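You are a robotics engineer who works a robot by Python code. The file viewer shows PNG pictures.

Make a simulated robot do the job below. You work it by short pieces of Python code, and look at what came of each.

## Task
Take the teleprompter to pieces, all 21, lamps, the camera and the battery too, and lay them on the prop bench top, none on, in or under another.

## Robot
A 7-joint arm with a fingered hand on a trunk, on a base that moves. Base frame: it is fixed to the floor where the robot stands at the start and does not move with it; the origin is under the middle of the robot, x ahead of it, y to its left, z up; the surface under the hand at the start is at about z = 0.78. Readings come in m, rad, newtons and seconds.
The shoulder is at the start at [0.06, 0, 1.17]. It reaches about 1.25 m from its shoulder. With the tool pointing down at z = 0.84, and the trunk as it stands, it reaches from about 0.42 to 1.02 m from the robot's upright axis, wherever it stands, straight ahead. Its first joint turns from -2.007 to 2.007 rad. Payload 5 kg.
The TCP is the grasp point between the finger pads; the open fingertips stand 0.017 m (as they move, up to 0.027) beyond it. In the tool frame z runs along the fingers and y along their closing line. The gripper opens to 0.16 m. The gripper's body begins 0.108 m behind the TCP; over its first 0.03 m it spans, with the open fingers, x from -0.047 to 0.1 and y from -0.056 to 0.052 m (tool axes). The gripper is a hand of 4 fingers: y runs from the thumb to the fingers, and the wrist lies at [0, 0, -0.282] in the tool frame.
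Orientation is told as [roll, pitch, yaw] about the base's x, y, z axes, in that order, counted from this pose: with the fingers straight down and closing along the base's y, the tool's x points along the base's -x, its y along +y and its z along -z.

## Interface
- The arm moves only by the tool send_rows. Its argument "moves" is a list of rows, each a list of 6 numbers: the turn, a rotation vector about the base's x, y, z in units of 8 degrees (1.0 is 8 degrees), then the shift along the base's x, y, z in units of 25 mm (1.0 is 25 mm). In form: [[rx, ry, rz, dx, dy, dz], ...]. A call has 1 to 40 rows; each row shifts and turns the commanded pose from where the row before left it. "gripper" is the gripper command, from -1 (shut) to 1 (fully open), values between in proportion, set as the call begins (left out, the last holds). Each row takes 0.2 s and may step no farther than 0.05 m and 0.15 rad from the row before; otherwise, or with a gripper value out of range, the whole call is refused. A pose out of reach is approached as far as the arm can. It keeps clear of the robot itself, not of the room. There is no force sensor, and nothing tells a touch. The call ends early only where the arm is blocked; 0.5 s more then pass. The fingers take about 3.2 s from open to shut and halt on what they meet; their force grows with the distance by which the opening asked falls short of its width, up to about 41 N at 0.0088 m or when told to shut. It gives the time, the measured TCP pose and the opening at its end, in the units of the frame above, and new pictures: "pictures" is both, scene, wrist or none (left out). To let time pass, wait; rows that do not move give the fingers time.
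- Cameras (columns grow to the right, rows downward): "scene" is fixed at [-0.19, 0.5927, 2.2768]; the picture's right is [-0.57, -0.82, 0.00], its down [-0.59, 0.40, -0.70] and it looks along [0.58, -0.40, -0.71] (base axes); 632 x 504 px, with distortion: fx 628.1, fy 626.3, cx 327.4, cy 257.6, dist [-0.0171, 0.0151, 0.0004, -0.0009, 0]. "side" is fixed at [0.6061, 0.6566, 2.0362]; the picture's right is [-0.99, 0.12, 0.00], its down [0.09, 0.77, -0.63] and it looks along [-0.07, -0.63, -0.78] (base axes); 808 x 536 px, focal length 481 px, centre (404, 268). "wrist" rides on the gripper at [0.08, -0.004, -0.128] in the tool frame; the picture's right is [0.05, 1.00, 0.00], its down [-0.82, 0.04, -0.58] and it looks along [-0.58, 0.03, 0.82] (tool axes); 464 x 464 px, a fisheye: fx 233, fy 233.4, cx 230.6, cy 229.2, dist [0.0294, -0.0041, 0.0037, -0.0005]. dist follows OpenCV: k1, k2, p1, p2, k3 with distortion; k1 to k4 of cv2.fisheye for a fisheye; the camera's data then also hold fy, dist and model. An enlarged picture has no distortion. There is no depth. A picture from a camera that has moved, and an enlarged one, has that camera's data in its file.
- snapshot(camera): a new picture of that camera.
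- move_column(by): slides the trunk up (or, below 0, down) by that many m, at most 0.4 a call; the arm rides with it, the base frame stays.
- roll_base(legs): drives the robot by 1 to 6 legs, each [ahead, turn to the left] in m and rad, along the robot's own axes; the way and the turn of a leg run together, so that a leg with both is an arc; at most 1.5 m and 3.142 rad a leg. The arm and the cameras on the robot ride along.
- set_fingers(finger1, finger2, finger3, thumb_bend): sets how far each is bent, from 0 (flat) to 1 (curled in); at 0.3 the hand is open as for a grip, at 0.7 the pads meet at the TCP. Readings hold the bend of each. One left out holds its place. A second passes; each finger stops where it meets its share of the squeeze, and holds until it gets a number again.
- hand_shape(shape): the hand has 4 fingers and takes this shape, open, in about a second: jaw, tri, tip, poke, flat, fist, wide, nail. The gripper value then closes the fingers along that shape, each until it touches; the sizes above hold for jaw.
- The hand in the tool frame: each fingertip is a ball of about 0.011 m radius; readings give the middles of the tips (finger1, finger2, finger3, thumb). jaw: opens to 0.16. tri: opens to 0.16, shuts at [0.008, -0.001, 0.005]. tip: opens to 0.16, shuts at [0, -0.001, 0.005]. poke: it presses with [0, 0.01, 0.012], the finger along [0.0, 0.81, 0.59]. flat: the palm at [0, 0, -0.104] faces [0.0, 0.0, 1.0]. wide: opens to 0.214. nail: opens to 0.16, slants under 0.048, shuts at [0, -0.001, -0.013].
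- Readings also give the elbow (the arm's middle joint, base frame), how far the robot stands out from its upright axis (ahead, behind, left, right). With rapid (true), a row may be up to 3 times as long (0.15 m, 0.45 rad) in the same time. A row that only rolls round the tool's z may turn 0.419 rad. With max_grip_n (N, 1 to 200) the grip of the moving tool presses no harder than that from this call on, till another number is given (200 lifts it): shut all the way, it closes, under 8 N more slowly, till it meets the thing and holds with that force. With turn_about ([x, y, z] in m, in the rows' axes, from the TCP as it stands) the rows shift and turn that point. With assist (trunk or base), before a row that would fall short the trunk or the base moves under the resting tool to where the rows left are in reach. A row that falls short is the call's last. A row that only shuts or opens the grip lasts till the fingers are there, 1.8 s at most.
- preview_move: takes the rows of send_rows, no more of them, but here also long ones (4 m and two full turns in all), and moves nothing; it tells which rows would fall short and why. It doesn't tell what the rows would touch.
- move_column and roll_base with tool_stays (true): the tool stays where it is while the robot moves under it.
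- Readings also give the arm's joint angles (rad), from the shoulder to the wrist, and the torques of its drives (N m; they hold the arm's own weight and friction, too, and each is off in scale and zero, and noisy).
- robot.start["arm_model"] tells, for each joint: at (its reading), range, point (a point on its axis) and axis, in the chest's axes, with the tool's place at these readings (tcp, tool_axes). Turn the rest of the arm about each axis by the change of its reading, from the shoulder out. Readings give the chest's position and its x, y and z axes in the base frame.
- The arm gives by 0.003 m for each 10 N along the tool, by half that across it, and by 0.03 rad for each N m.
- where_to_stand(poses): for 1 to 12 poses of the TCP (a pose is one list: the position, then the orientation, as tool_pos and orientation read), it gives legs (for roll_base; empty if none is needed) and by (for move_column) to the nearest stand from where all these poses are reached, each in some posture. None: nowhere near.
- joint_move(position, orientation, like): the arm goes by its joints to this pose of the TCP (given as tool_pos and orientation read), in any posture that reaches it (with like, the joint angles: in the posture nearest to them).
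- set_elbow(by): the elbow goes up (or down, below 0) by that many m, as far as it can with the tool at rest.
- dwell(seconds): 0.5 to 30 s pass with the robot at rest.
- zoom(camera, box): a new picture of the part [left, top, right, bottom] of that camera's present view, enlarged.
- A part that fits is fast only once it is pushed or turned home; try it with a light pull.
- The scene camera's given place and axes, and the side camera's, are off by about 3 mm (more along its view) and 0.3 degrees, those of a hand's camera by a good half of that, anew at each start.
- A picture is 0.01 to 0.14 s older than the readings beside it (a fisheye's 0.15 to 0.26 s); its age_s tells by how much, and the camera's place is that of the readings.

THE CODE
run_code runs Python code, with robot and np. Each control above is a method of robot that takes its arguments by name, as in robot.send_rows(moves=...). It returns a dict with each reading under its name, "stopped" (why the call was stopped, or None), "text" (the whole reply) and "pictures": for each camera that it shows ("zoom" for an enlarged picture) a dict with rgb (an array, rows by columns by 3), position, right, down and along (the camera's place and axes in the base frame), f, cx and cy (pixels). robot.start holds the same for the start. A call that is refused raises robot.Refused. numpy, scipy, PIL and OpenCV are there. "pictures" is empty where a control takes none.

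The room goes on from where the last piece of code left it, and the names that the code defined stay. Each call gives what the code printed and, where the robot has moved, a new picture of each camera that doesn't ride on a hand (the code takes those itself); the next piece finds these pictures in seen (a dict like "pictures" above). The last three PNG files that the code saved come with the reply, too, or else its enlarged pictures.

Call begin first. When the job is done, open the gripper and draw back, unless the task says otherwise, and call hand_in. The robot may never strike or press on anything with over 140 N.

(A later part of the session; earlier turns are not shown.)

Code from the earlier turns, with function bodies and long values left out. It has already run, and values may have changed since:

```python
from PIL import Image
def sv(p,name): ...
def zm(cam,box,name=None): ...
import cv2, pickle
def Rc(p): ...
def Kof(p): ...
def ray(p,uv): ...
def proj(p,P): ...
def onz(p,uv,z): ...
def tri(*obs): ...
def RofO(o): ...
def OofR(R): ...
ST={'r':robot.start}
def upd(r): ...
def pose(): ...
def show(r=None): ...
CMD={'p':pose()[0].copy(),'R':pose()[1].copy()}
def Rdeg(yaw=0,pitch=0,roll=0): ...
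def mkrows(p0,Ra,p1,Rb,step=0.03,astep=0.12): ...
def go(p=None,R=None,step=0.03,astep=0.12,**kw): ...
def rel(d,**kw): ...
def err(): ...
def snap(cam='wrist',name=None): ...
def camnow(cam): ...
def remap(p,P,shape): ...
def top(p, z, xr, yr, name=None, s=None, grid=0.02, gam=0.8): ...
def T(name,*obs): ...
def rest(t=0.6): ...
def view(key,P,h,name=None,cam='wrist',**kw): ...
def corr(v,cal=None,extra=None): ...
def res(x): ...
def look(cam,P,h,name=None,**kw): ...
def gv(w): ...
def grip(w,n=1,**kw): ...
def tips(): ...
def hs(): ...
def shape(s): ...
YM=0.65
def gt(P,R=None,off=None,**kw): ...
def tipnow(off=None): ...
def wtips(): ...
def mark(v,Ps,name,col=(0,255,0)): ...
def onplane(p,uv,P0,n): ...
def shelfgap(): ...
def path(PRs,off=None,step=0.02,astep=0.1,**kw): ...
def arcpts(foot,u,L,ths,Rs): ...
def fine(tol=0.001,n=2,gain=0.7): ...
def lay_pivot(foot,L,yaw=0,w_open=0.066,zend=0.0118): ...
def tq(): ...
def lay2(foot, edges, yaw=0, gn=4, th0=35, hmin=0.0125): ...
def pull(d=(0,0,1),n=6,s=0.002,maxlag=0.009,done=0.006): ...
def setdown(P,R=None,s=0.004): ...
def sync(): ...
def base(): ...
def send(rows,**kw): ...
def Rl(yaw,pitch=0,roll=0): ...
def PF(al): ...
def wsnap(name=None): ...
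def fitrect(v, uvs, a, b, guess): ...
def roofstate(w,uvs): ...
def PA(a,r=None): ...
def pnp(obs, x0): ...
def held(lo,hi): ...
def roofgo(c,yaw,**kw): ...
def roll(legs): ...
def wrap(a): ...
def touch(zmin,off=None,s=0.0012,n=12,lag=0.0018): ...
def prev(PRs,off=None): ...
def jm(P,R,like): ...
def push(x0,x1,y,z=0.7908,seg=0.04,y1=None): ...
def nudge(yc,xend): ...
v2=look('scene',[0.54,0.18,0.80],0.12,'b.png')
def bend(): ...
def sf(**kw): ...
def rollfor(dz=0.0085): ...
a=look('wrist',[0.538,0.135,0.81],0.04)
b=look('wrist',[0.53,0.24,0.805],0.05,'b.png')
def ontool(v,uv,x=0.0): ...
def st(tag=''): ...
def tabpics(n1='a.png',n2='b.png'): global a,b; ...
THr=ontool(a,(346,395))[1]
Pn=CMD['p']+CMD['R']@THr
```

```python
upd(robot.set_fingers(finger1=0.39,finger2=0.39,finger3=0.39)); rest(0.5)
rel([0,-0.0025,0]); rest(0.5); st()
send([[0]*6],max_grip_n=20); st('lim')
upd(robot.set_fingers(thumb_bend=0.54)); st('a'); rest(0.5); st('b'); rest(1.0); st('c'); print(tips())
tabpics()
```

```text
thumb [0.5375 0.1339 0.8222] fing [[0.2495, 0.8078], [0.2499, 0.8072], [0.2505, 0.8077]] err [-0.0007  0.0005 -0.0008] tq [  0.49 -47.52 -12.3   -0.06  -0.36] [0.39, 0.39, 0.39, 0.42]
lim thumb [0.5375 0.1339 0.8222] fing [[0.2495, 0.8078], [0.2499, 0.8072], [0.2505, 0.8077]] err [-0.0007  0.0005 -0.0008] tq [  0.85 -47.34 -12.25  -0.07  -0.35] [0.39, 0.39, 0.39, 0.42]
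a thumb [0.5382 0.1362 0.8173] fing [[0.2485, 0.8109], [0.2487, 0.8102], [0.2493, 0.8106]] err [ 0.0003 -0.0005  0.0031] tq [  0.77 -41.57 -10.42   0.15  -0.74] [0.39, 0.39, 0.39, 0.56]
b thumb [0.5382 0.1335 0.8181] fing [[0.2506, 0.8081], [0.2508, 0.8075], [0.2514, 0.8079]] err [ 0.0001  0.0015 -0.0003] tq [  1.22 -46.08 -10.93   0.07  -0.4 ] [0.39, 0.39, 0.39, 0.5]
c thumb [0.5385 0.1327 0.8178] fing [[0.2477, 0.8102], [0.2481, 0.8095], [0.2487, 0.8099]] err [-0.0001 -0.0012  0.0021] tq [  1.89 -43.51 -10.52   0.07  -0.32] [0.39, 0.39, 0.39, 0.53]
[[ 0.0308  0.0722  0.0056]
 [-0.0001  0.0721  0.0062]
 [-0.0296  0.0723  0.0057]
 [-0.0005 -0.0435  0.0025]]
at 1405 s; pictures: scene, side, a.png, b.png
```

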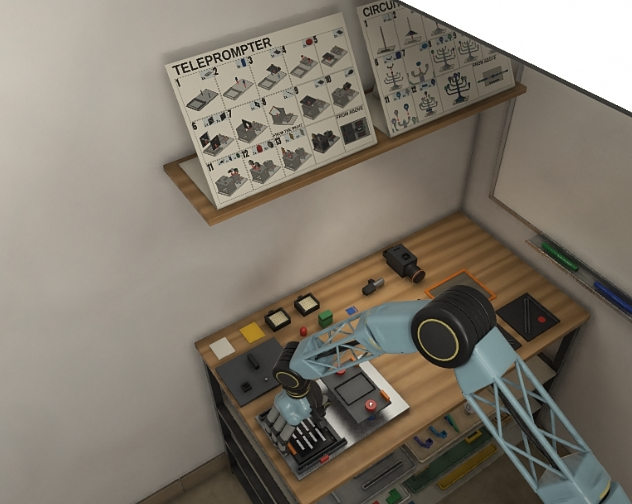

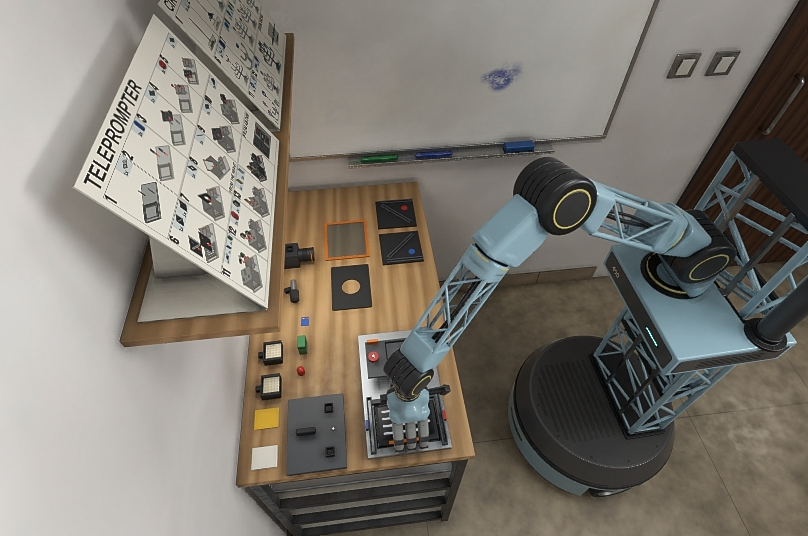

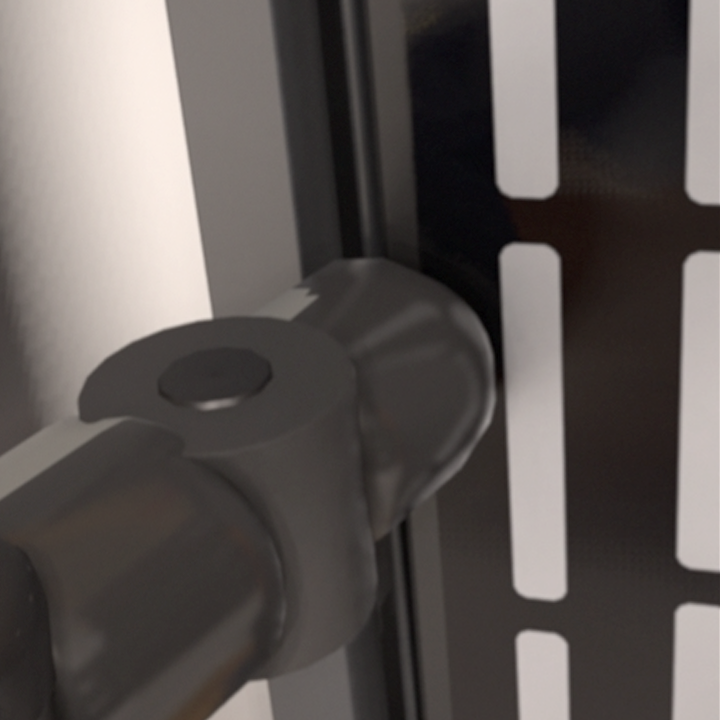

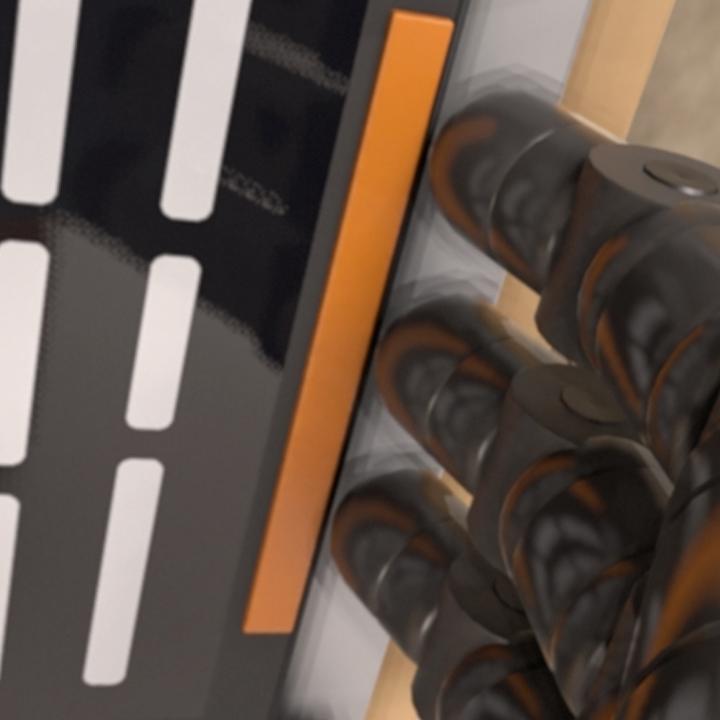

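```python
THn=np.array([0,-0.042,0.0036])
gt([0.538,0.1345,0.8162],Rl(YM,0,-3.1),off=THn); rest(0.6); st()
upd(robot.set_fingers(finger1=0.41,finger2=0.41,finger3=0.41)); rest(0.5); st('f41')
upd(robot.set_fingers(finger1=0.43,finger2=0.43,finger3=0.43,thumb_bend=0.56)); rest(0.5); st('f43'); rest(0.8); st('f43')
print(tips())
tabpics()
```

```text
thumb [0.5394 0.1328 0.8178] fing [[0.2488, 0.8079], [0.2492, 0.8074], [0.2499, 0.8079]] err [0.0008 0.001  0.0004] tq [  1.9  -46.26 -11.54  -0.12  -0.33] [0.39, 0.39, 0.39, 0.52]
f41 thumb [0.5383 0.1339 0.8157] fing [[0.2459, 0.8093], [0.2464, 0.8088], [0.245, 0.8099]] err [ 0.0003 -0.0005  0.0019] tq [  0.09 -41.45 -10.07   0.28  -0.87] [0.4, 0.4, 0.41, 0.57]
f43 thumb [0.5384 0.1369 0.8172] fing [[0.2421, 0.8105], [0.2423, 0.8111], [0.2422, 0.8109]] err [-0.0001  0.0033  0.0034] tq [  6.34 -41.36  -8.95  -1.05   0.73] [0.44, 0.44, 0.44, 0.57]
f43 thumb [0.5383 0.1369 0.8172] fing [[0.2421, 0.8106], [0.2423, 0.8111], [0.2422, 0.8109]] err [-0.0001  0.0033  0.0034] tq [  5.77 -41.29  -8.66  -1.11   0.7 ] [0.44, 0.44, 0.44, 0.57]
[[ 0.0307  0.0632  0.0068]
 [-0.0012  0.0628  0.0064]
 [-0.0303  0.0623  0.0068]
 [-0.0002 -0.0427  0.006 ]]
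at 1410 s; pictures: scene, side, a.png, b.png
```

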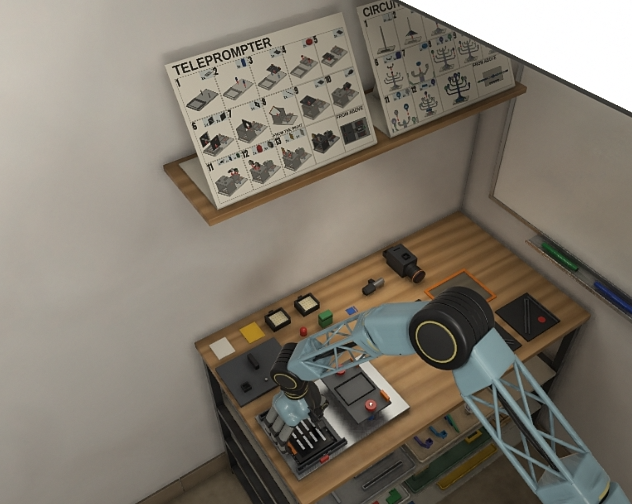

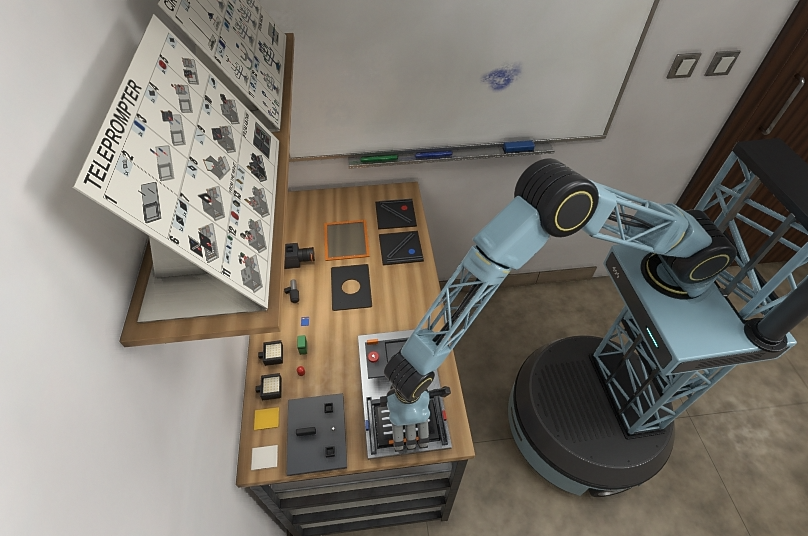

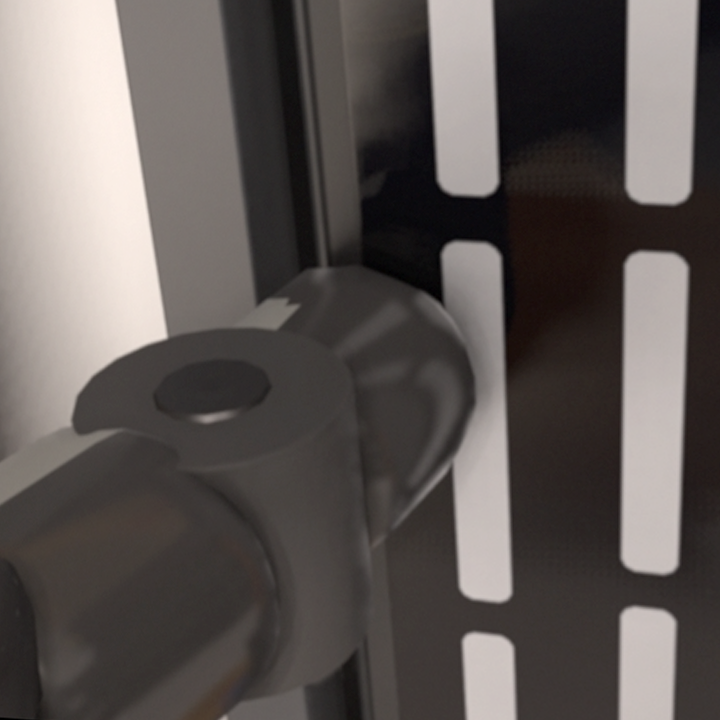

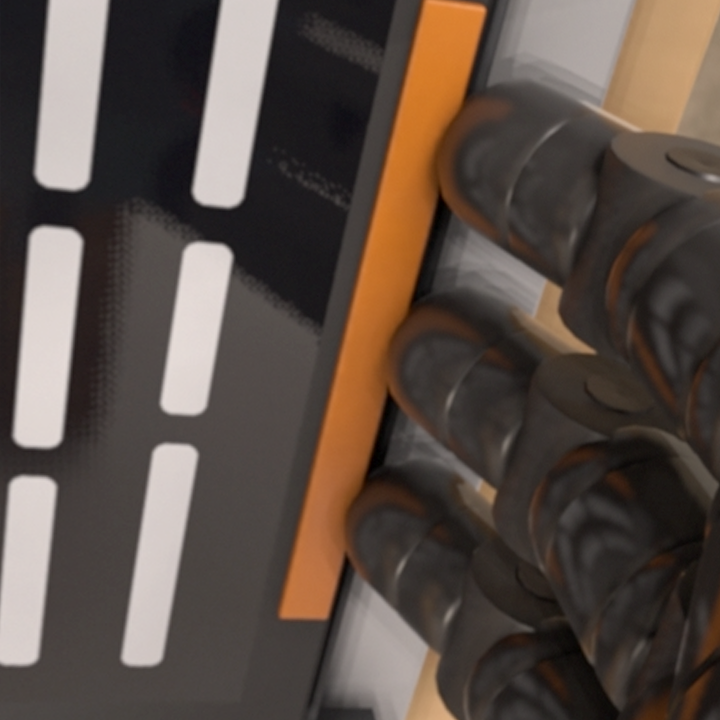

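```python
print(onz(a,(315,200),0.8055),onz(a,(243,200),0.808))
s0=look('scene',[0.50,0.23,0.80],0.06)
Pn=CMD['p']+CMD['R']@THn
gt(Pn+[0,0.001,0],Rl(YM,0,-1.5),off=THn,astep=0.01); rest(0.5); st()
gt(Pn+[0,0.001,0],Rl(YM,0,0.5),off=THn,astep=0.01); rest(0.5); st()
tabpics()
s=look('scene',[0.50,0.23,0.80],0.06)
Image.fromarray(np.hstack([s0['rgb'],s['rgb']])).save('c.png')
```

```text
[0.5207 0.1323 0.8055] [0.52  0.125 0.808]
 thumb [0.5387 0.136  0.817 ] fing [[0.2406, 0.813], [0.24, 0.8125], [0.2412, 0.8133]] err [0.0003 0.0013 0.003 ] tq [  4.41 -40.53  -8.06  -0.48   0.69] [0.44, 0.44, 0.44, 0.57]
 thumb [0.5378 0.1334 0.8173] fing [[0.2423, 0.8164], [0.2441, 0.8161], [0.2441, 0.8177]] err [-0.0007  0.0012  0.0032] tq [  3.03 -41.14  -9.26  -0.33   0.06] [0.43, 0.43, 0.43, 0.45]
at 1413 s; pictures: scene, side, a.png, b.png, c.png
```

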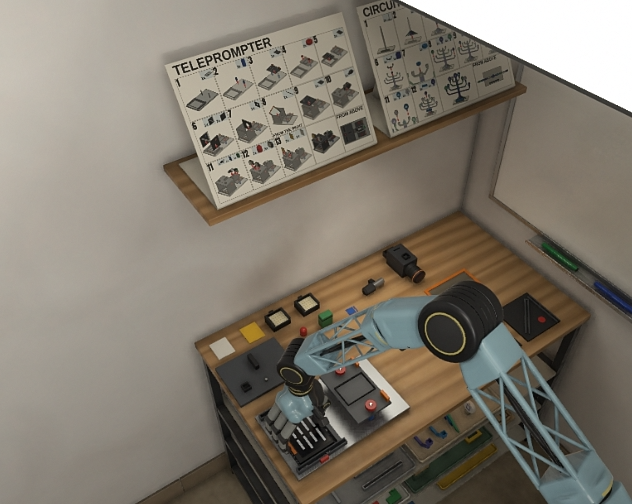

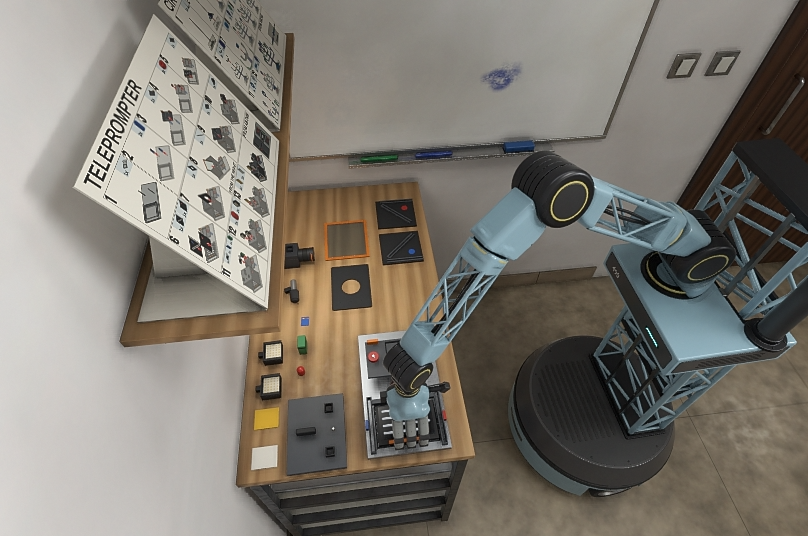

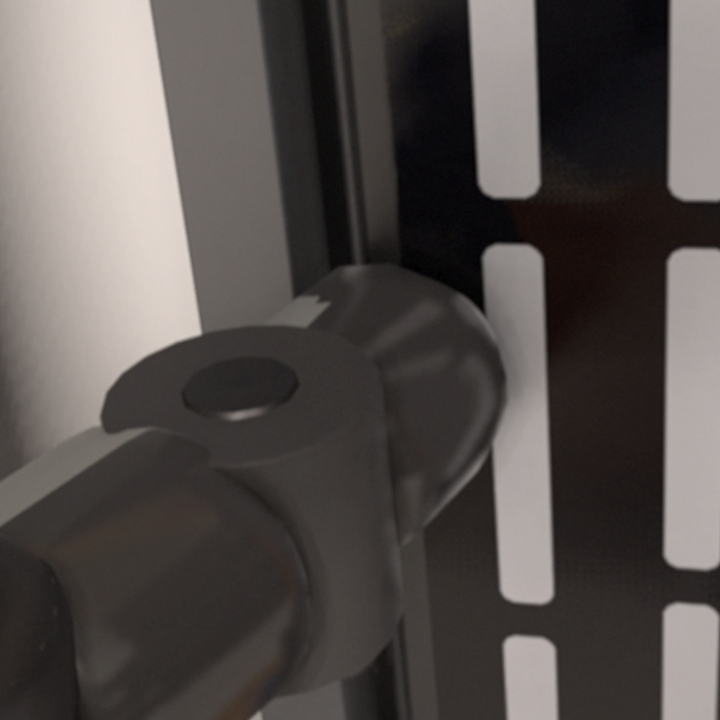

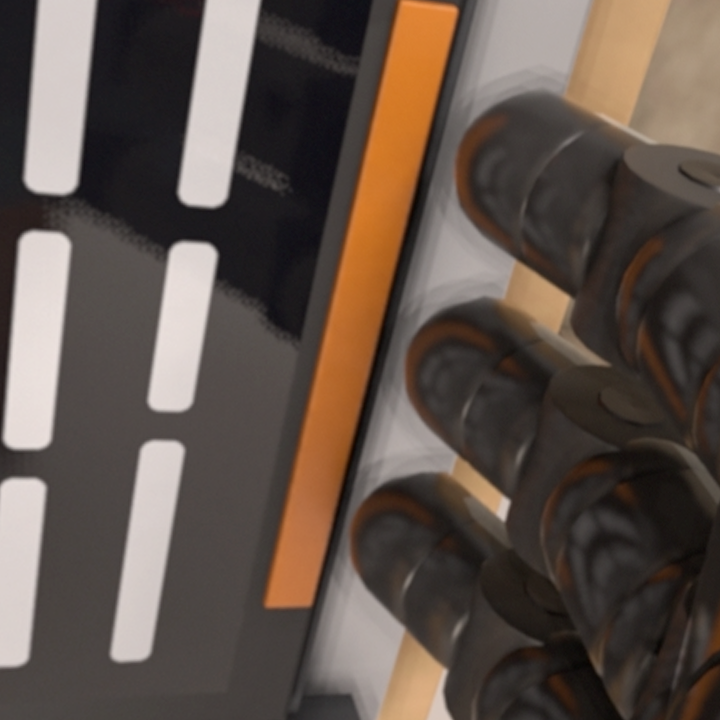

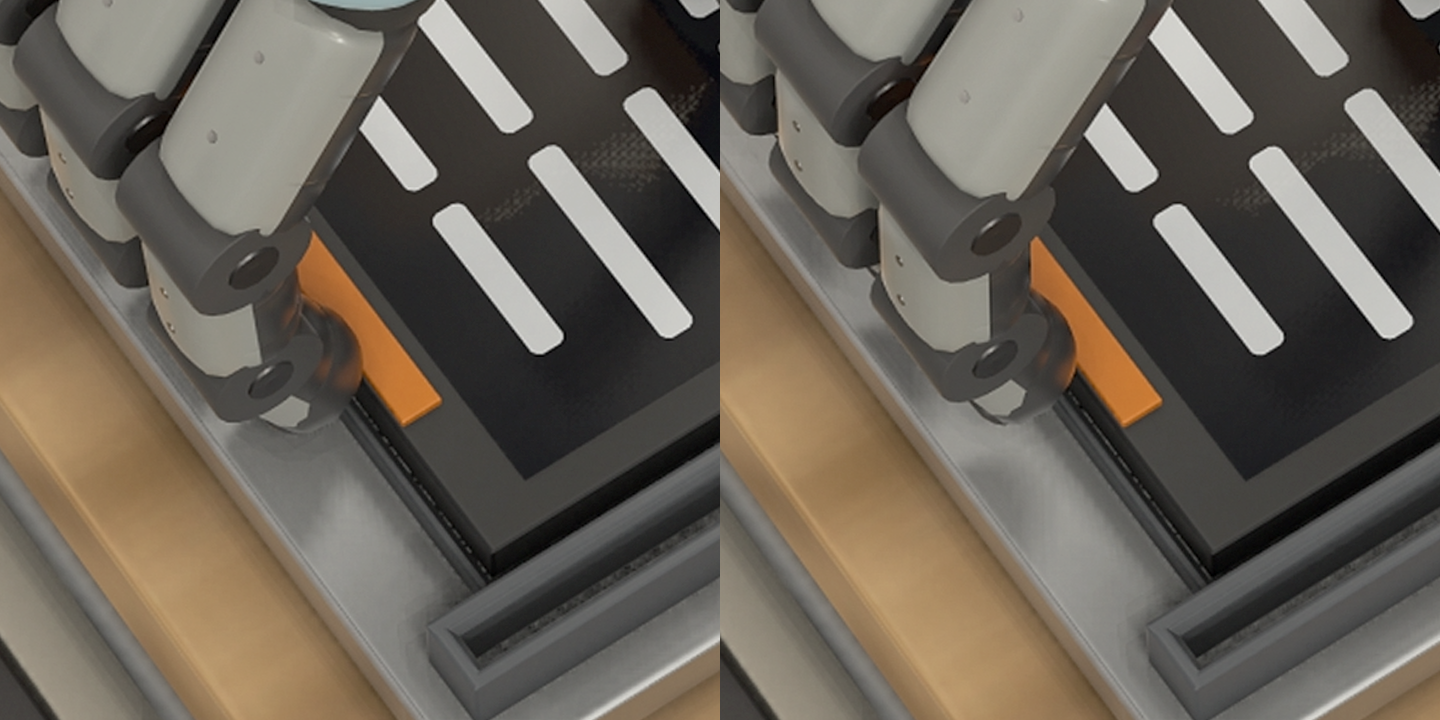

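```python
upd(robot.set_fingers(finger1=0.37,finger2=0.37,finger3=0.37)); rest(0.5)
rel([0,-0.001,0.02],step=0.005); rest(0.5); st()
rel([0,-0.05,0.10],step=0.02); rest(0.6)
old=v2
new=look('scene',[0.54,0.18,0.80],0.12)
A=top(old,0.805,(0.44,0.54),(0.17,0.27),grid=0); B=top(new,0.805,(0.44,0.54),(0.17,0.27),grid=0)
Image.fromarray(np.hstack([A,B])).save('a.png')
g=lambda im: cv2.cvtColor(im,cv2.COLOR_RGB2GRAY).astype(np.float32)
for nm,(r0,r1,c0,c1) in {'bars':(50,450,250,750),'slot':(620,780,0,400)}.items():
    print(nm,cv2.phaseCorrelate(g(A)[r0:r1,c0:c1].copy(),g(B)[r0:r1,c0:c1].copy()))
sh=look('scene',[0.86,0.05,1.55],0.25,'b.png')
```

```text
thumb [0.5367 0.1267 0.8332] fing [[0.2524, 0.833], [0.2538, 0.8332], [0.2542, 0.8332]] err [-0.0005  0.0007 -0.0008] tq [  0.82 -46.59 -12.52   0.03  -0.37] [0.37, 0.37, 0.37, 0.43]
bars ((0.2612254871216635, -0.12906503374506428), 0.3598299994659424)
slot ((-0.02028301433915658, 0.011397367654751633), 0.6864021842479706)
at 1419 s; pictures: scene, side, a.png, b.png
```

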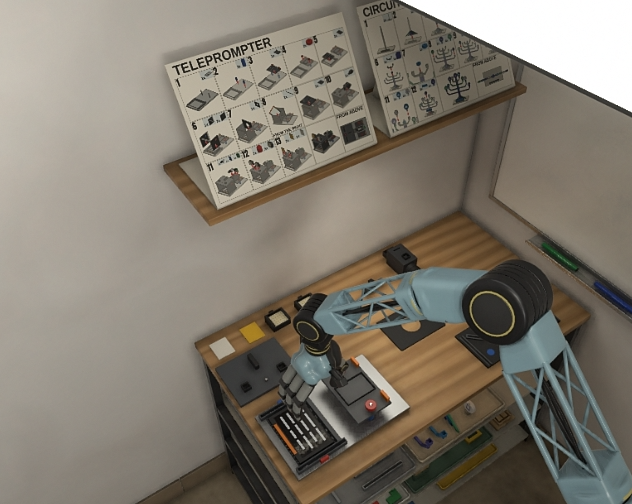

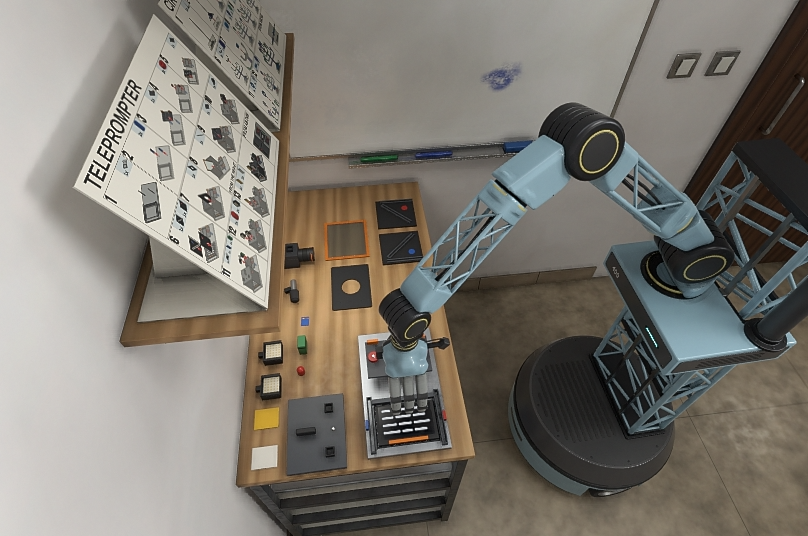

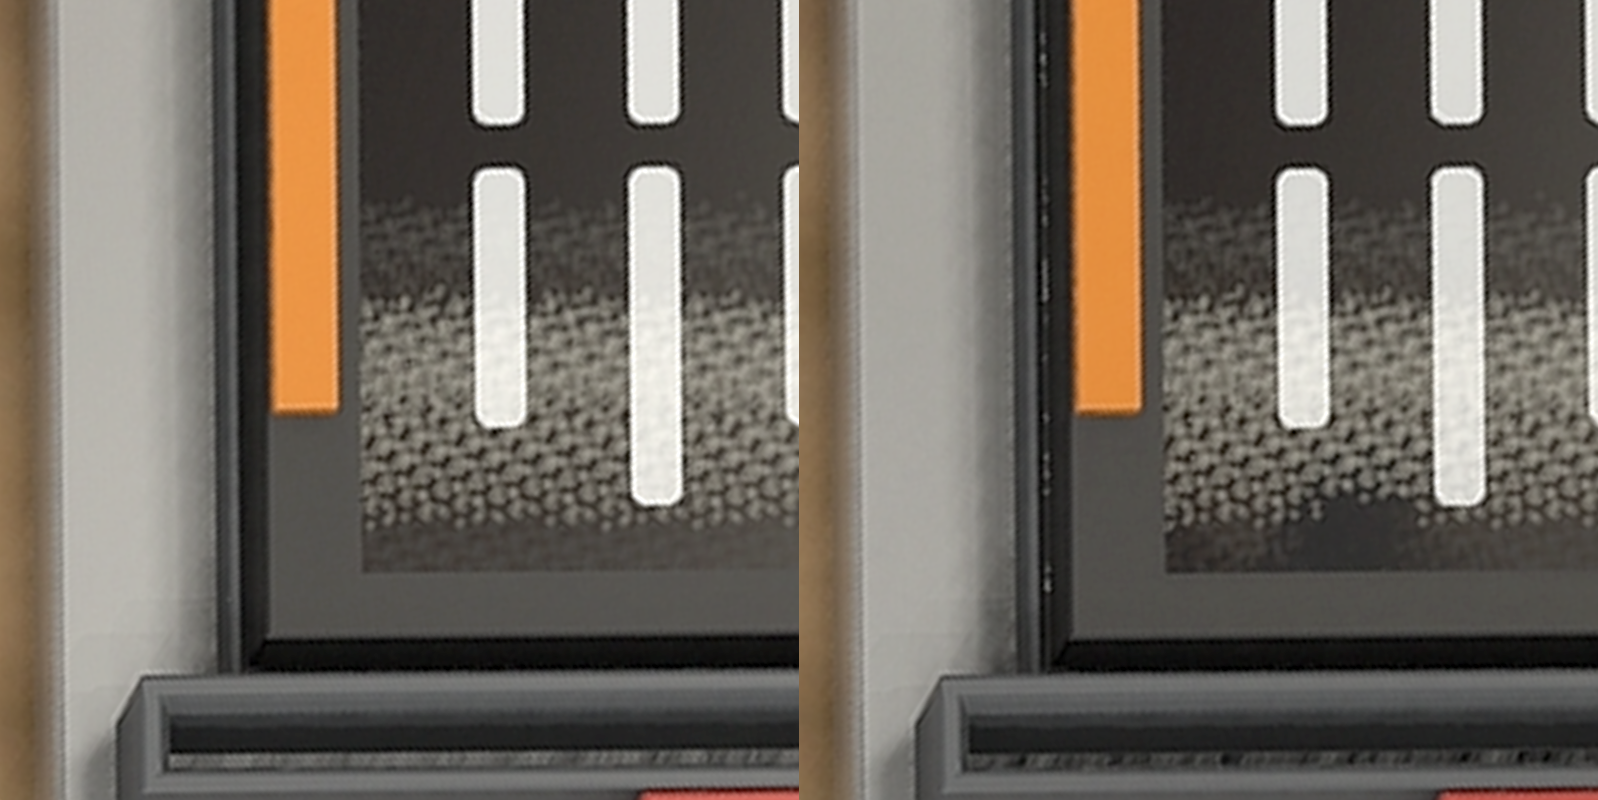

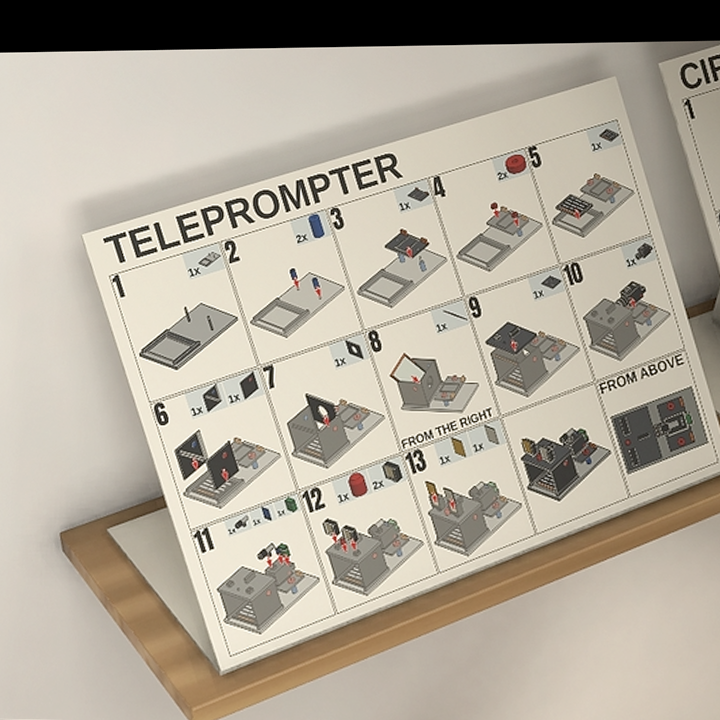

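```python
send([[0]*6],max_grip_n=40)
sf(thumb_bend=0.54); sf(thumb_bend=0.54); sf(finger1=0.38,finger2=0.38,finger3=0.38)
THn=tips()[3].copy(); FN=tips()[:3].mean(0); print(THn,FN)
def rollfor2(dz,fy=0.066):
    f=FN.copy(); f[1]=fy
    return min(np.arange(-12,5,0.1),key=lambda ro: abs((Rl(YM,0,ro)@(THn-f))[2]-dz))
ro=rollfor2(0.0135); print(ro)
gt([0.538,0.1335,0.835],Rl(YM,0,ro),off=THn,step=0.02); fine()
gt([0.538,0.1335,0.8205],off=THn,step=0.004); rest(0.5); st()
rel([0,0,0.8066-wtips()[:3,2].mean()]); rest(0.5); st()
send([[0]*6],max_grip_n=20)
for fb in (0.40,0.41,0.42,0.43):
    upd(robot.set_fingers(finger1=fb,finger2=fb,finger3=fb)); rest(0.5); st(fb)
    if tq()[0]>4.0: break
tabpics()
s0=look('scene',[0.50,0.23,0.80],0.06,'c.png')
```

```text
{'thumb_bend': 0.54} [0.37, 0.37, 0.37, 0.54] [ 0.0755  0.0766  0.0766 -0.0439] [0.0071 0.0069 0.0068 0.004 ]
{'thumb_bend': 0.54} [0.37, 0.37, 0.37, 0.54] [ 0.0755  0.0766  0.0766 -0.0439] [0.0071 0.0069 0.0068 0.004 ]
{'finger1': 0.38, 'finger2': 0.38, 'finger3': 0.38} [0.38, 0.38, 0.38, 0.54] [ 0.0752  0.0737  0.0746 -0.0439] [0.0077 0.0079 0.0066 0.004 ]
[ 0.0002 -0.0439  0.004 ] [0.0002 0.0745 0.0074]
-5.300000000000024
 thumb [0.5397 0.1328 0.821 ] fing [[0.2506, 0.8064], [0.2496, 0.8063], [0.251, 0.8074]] err [ 0.0016 -0.0007  0.0005] tq [  0.88 -48.16 -12.65  -0.12  -0.32] [0.38, 0.38, 0.38, 0.54]
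 thumb [0.5399 0.1337 0.8197] fing [[0.2513, 0.8072], [0.2519, 0.8077], [0.2519, 0.8067]] err [ 0.0018  0.0002 -0.0005] tq [  0.33 -47.52 -11.8   -0.22  -0.29] [0.38, 0.38, 0.38, 0.54]
0.4 thumb [0.5401 0.1338 0.8195] fing [[0.248, 0.8073], [0.2476, 0.8066], [0.2482, 0.8073]] err [ 0.0017  0.0002 -0.0006] tq [  1.13 -48.07 -12.3   -0.2   -0.19] [0.4, 0.4, 0.4, 0.54]
0.41 thumb [0.5404 0.1327 0.8202] fing [[0.2427, 0.8077], [0.2444, 0.8078], [0.2449, 0.8074]] err [0.0026 0.0002 0.0001] tq [  3.1  -45.66 -11.28  -0.61   0.07] [0.42, 0.41, 0.41, 0.54]
0.42 thumb [0.5402 0.133  0.8198] fing [[0.2428, 0.8086], [0.2433, 0.8087], [0.2435, 0.8089]] err [ 0.0025  0.0005 -0.0003] tq [  4.26 -45.79 -10.92  -0.8    0.47] [0.42, 0.42, 0.42, 0.54]
at 1436 s; pictures: scene, side, a.png, b.png, c.png
```

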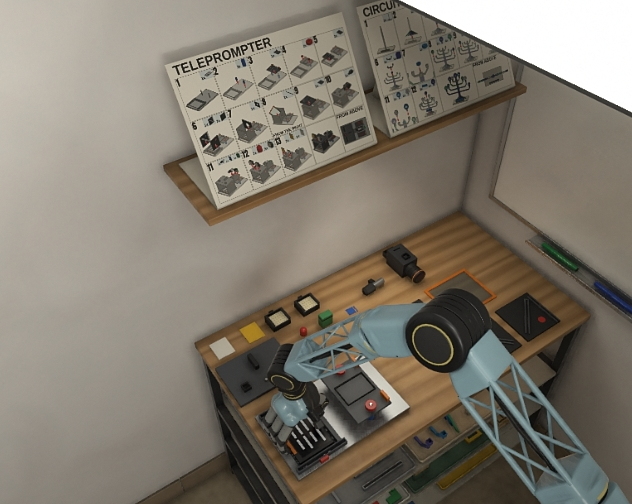

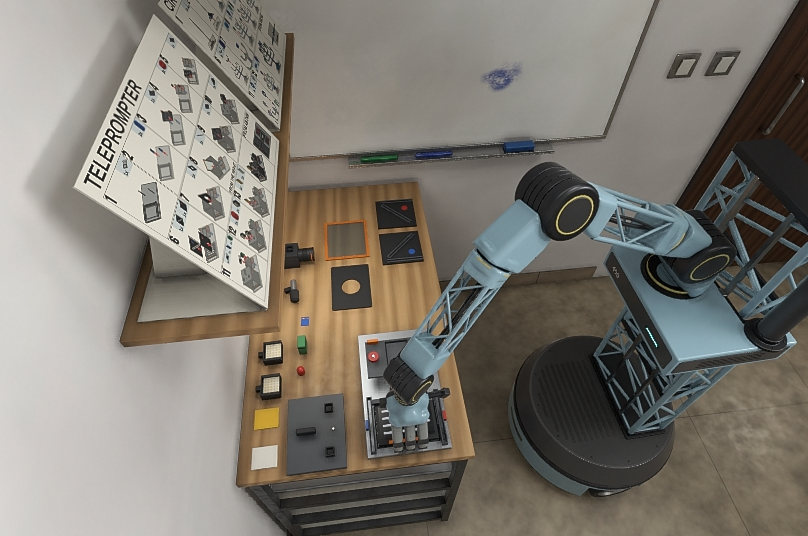

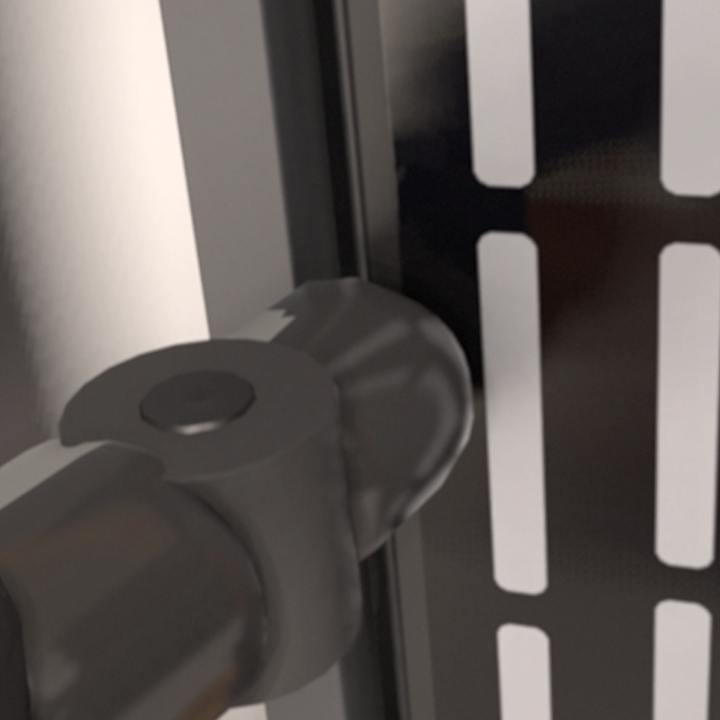

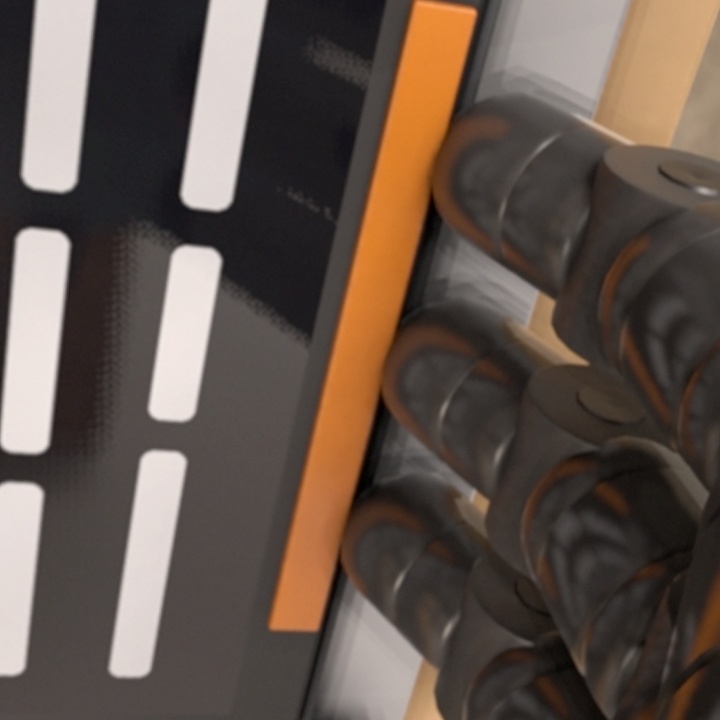

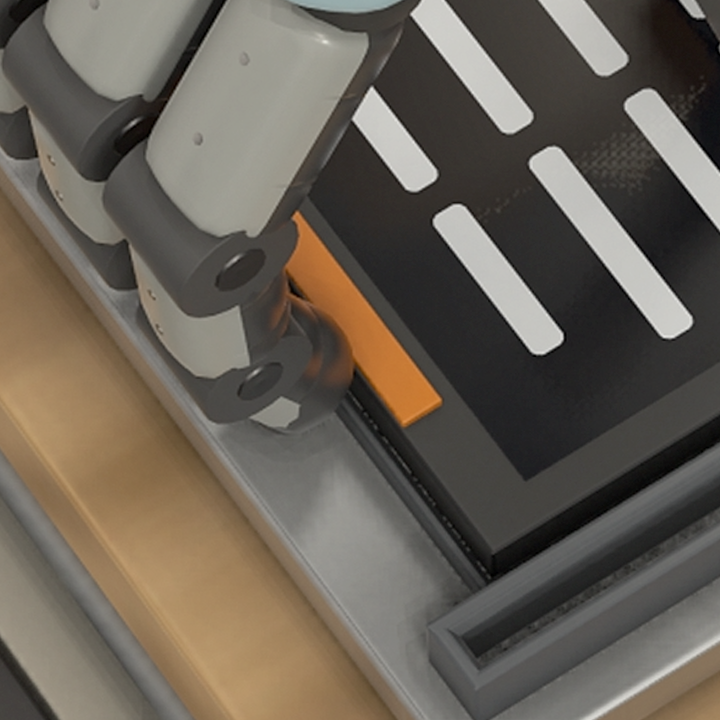

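```python
upd(robot.set_fingers(finger1=0.43,finger2=0.43,finger3=0.43)); rest(0.5); st(0.43)
piv=np.array([0.538,0.133,0.80]); offp=CMD['R'].T@(piv-CMD['p'])
for dr in (1.5,3.0):
    gt(piv,Rl(YM,0,ro+dr),off=offp,astep=0.008); rest(0.5); st(dr)
tabpics()
s=look('scene',[0.50,0.23,0.80],0.06)
Image.fromarray(np.hstack([s0['rgb'],s['rgb']])).save('c.png')
```

```text
0.43 thumb [0.5399 0.1369 0.8198] fing [[0.2438, 0.8082], [0.2443, 0.808], [0.2443, 0.8079]] err [ 0.0021  0.0044 -0.0002] tq [  7.3  -44.65  -9.88  -1.54   1.28] [0.44, 0.44, 0.44, 0.54]
1.5 thumb [0.5389 0.1357 0.8202] fing [[0.2428, 0.8107], [0.2434, 0.8106], [0.2433, 0.8106]] err [ 0.0011  0.0038 -0.0001] tq [  6.39 -46.33 -10.89  -1.23   1.13] [0.44, 0.44, 0.44, 0.54]
3.0 thumb [0.5397 0.1325 0.8177] fing [[0.2414, 0.8117], [0.2409, 0.8119], [0.2431, 0.8126]] err [ 0.0014  0.0012 -0.0013] tq [  3.27 -46.63 -11.52  -0.47   0.13] [0.43, 0.43, 0.43, 0.54]
at 1440 s; pictures: scene, side, a.png, b.png, c.png
```

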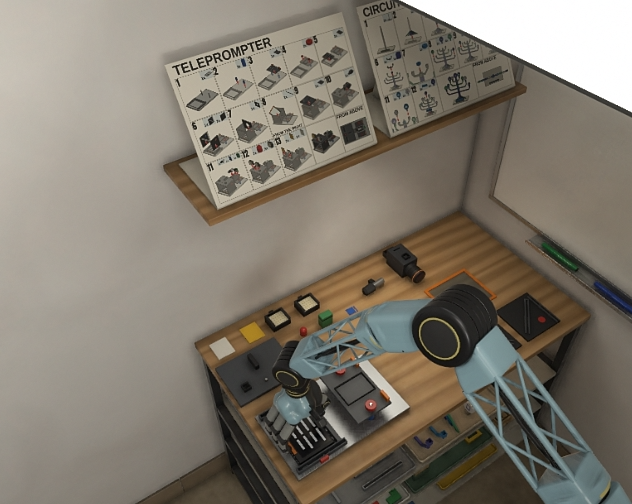

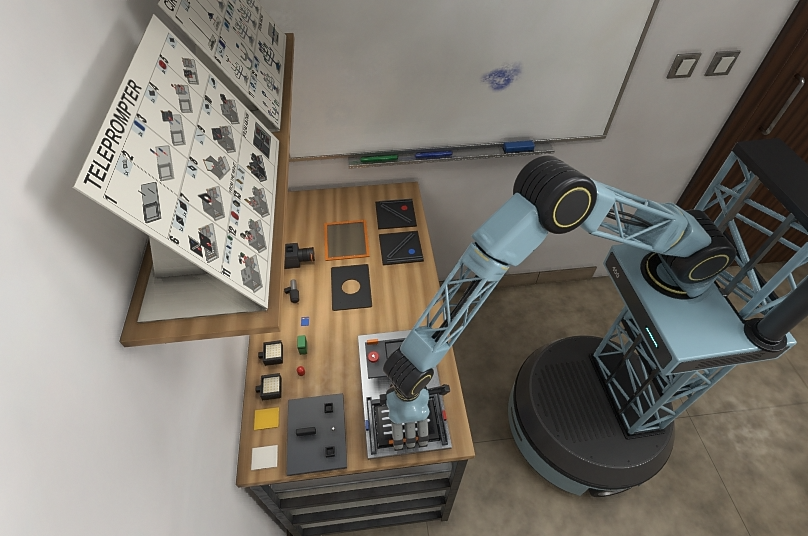

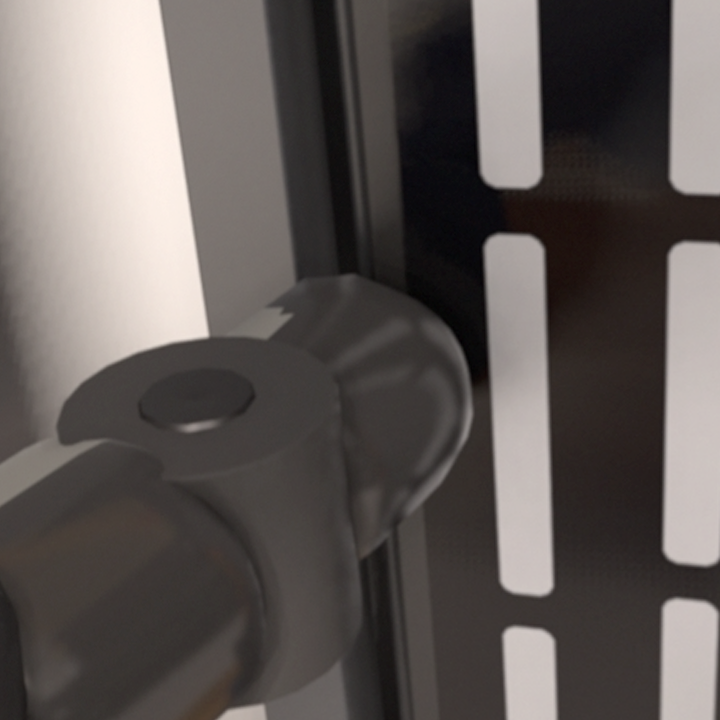

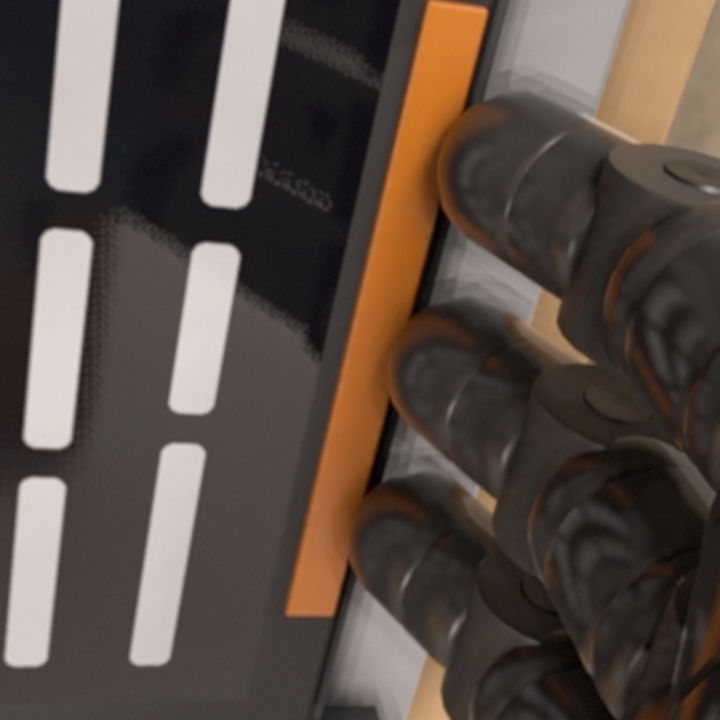

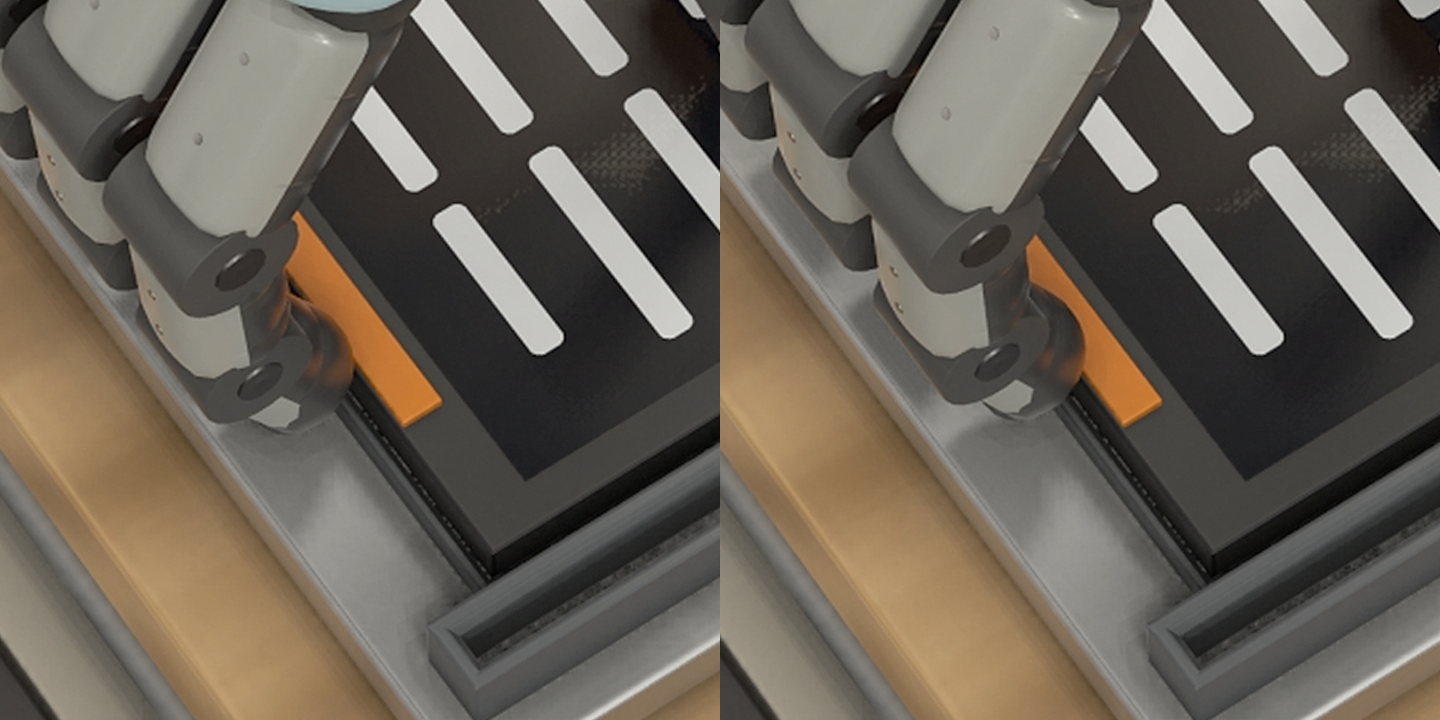

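```python
upd(robot.set_fingers(finger1=0.32,finger2=0.32,finger3=0.32)); rest(0.5)
rel([0,-0.001,0.025],step=0.006); rest(0.5)
send([[0]*6],max_grip_n=40)
sf(thumb_bend=0.61); sf(thumb_bend=0.61); sf(finger1=0.32,finger2=0.32,finger3=0.32); rest(0.5)
THn=tips()[3].copy(); FN=tips()[:3].mean(0); print(THn,FN)
ro=rollfor2(0.0128,fy=THn[1]+0.108); print(ro)
gt([0.538,0.133,0.835],Rl(YM,0,ro),off=THn,step=0.02); fine(); st()
gt([0.538,0.133,0.8205],off=THn,step=0.004); rest(0.5); st()
rel([0,0,0.8183-wtips()[3,2]]); rest(0.5); st()
tabpics()
```

```text
{'thumb_bend': 0.61} [0.32, 0.32, 0.32, 0.62] [ 0.0868  0.0871  0.0863 -0.0285] [0.0067 0.0065 0.0072 0.0046]
{'thumb_bend': 0.61} [0.32, 0.32, 0.32, 0.62] [ 0.0868  0.0871  0.0863 -0.0285] [0.0067 0.0065 0.0072 0.0046]
{'finger1': 0.32, 'finger2': 0.32, 'finger3': 0.32} [0.32, 0.32, 0.32, 0.62] [ 0.0868  0.0871  0.0863 -0.0285] [0.0067 0.0065 0.0072 0.0046]
[-0.0009 -0.0285  0.0046] [-0.      0.0867  0.0068]
-5.600000000000023
 thumb [0.5387 0.133  0.8352] fing [[0.247, 0.8212], [0.2478, 0.8214], [0.2473, 0.8207]] err [ 0.0006 -0.      0.    ] tq [  0.94 -46.76 -12.45  -0.17  -0.29] [0.32, 0.32, 0.32, 0.62]
 thumb [0.5364 0.1328 0.8194] fing [[0.2457, 0.8056], [0.2473, 0.8053], [0.2486, 0.8056]] err [-0.0017 -0.0002 -0.0012] tq [  1.92 -46.15 -12.18  -0.24   0.02] [0.32, 0.32, 0.32, 0.62]
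 thumb [0.5374 0.134  0.8193] fing [[0.2482, 0.8061], [0.2495, 0.8041], [0.2486, 0.8061]] err [-0.0007  0.001  -0.0001] tq [  1.94 -46.1  -11.28  -0.44   0.  ] [0.32, 0.32, 0.32, 0.62]
at 1455 s; pictures: scene, side, a.png, b.png
```

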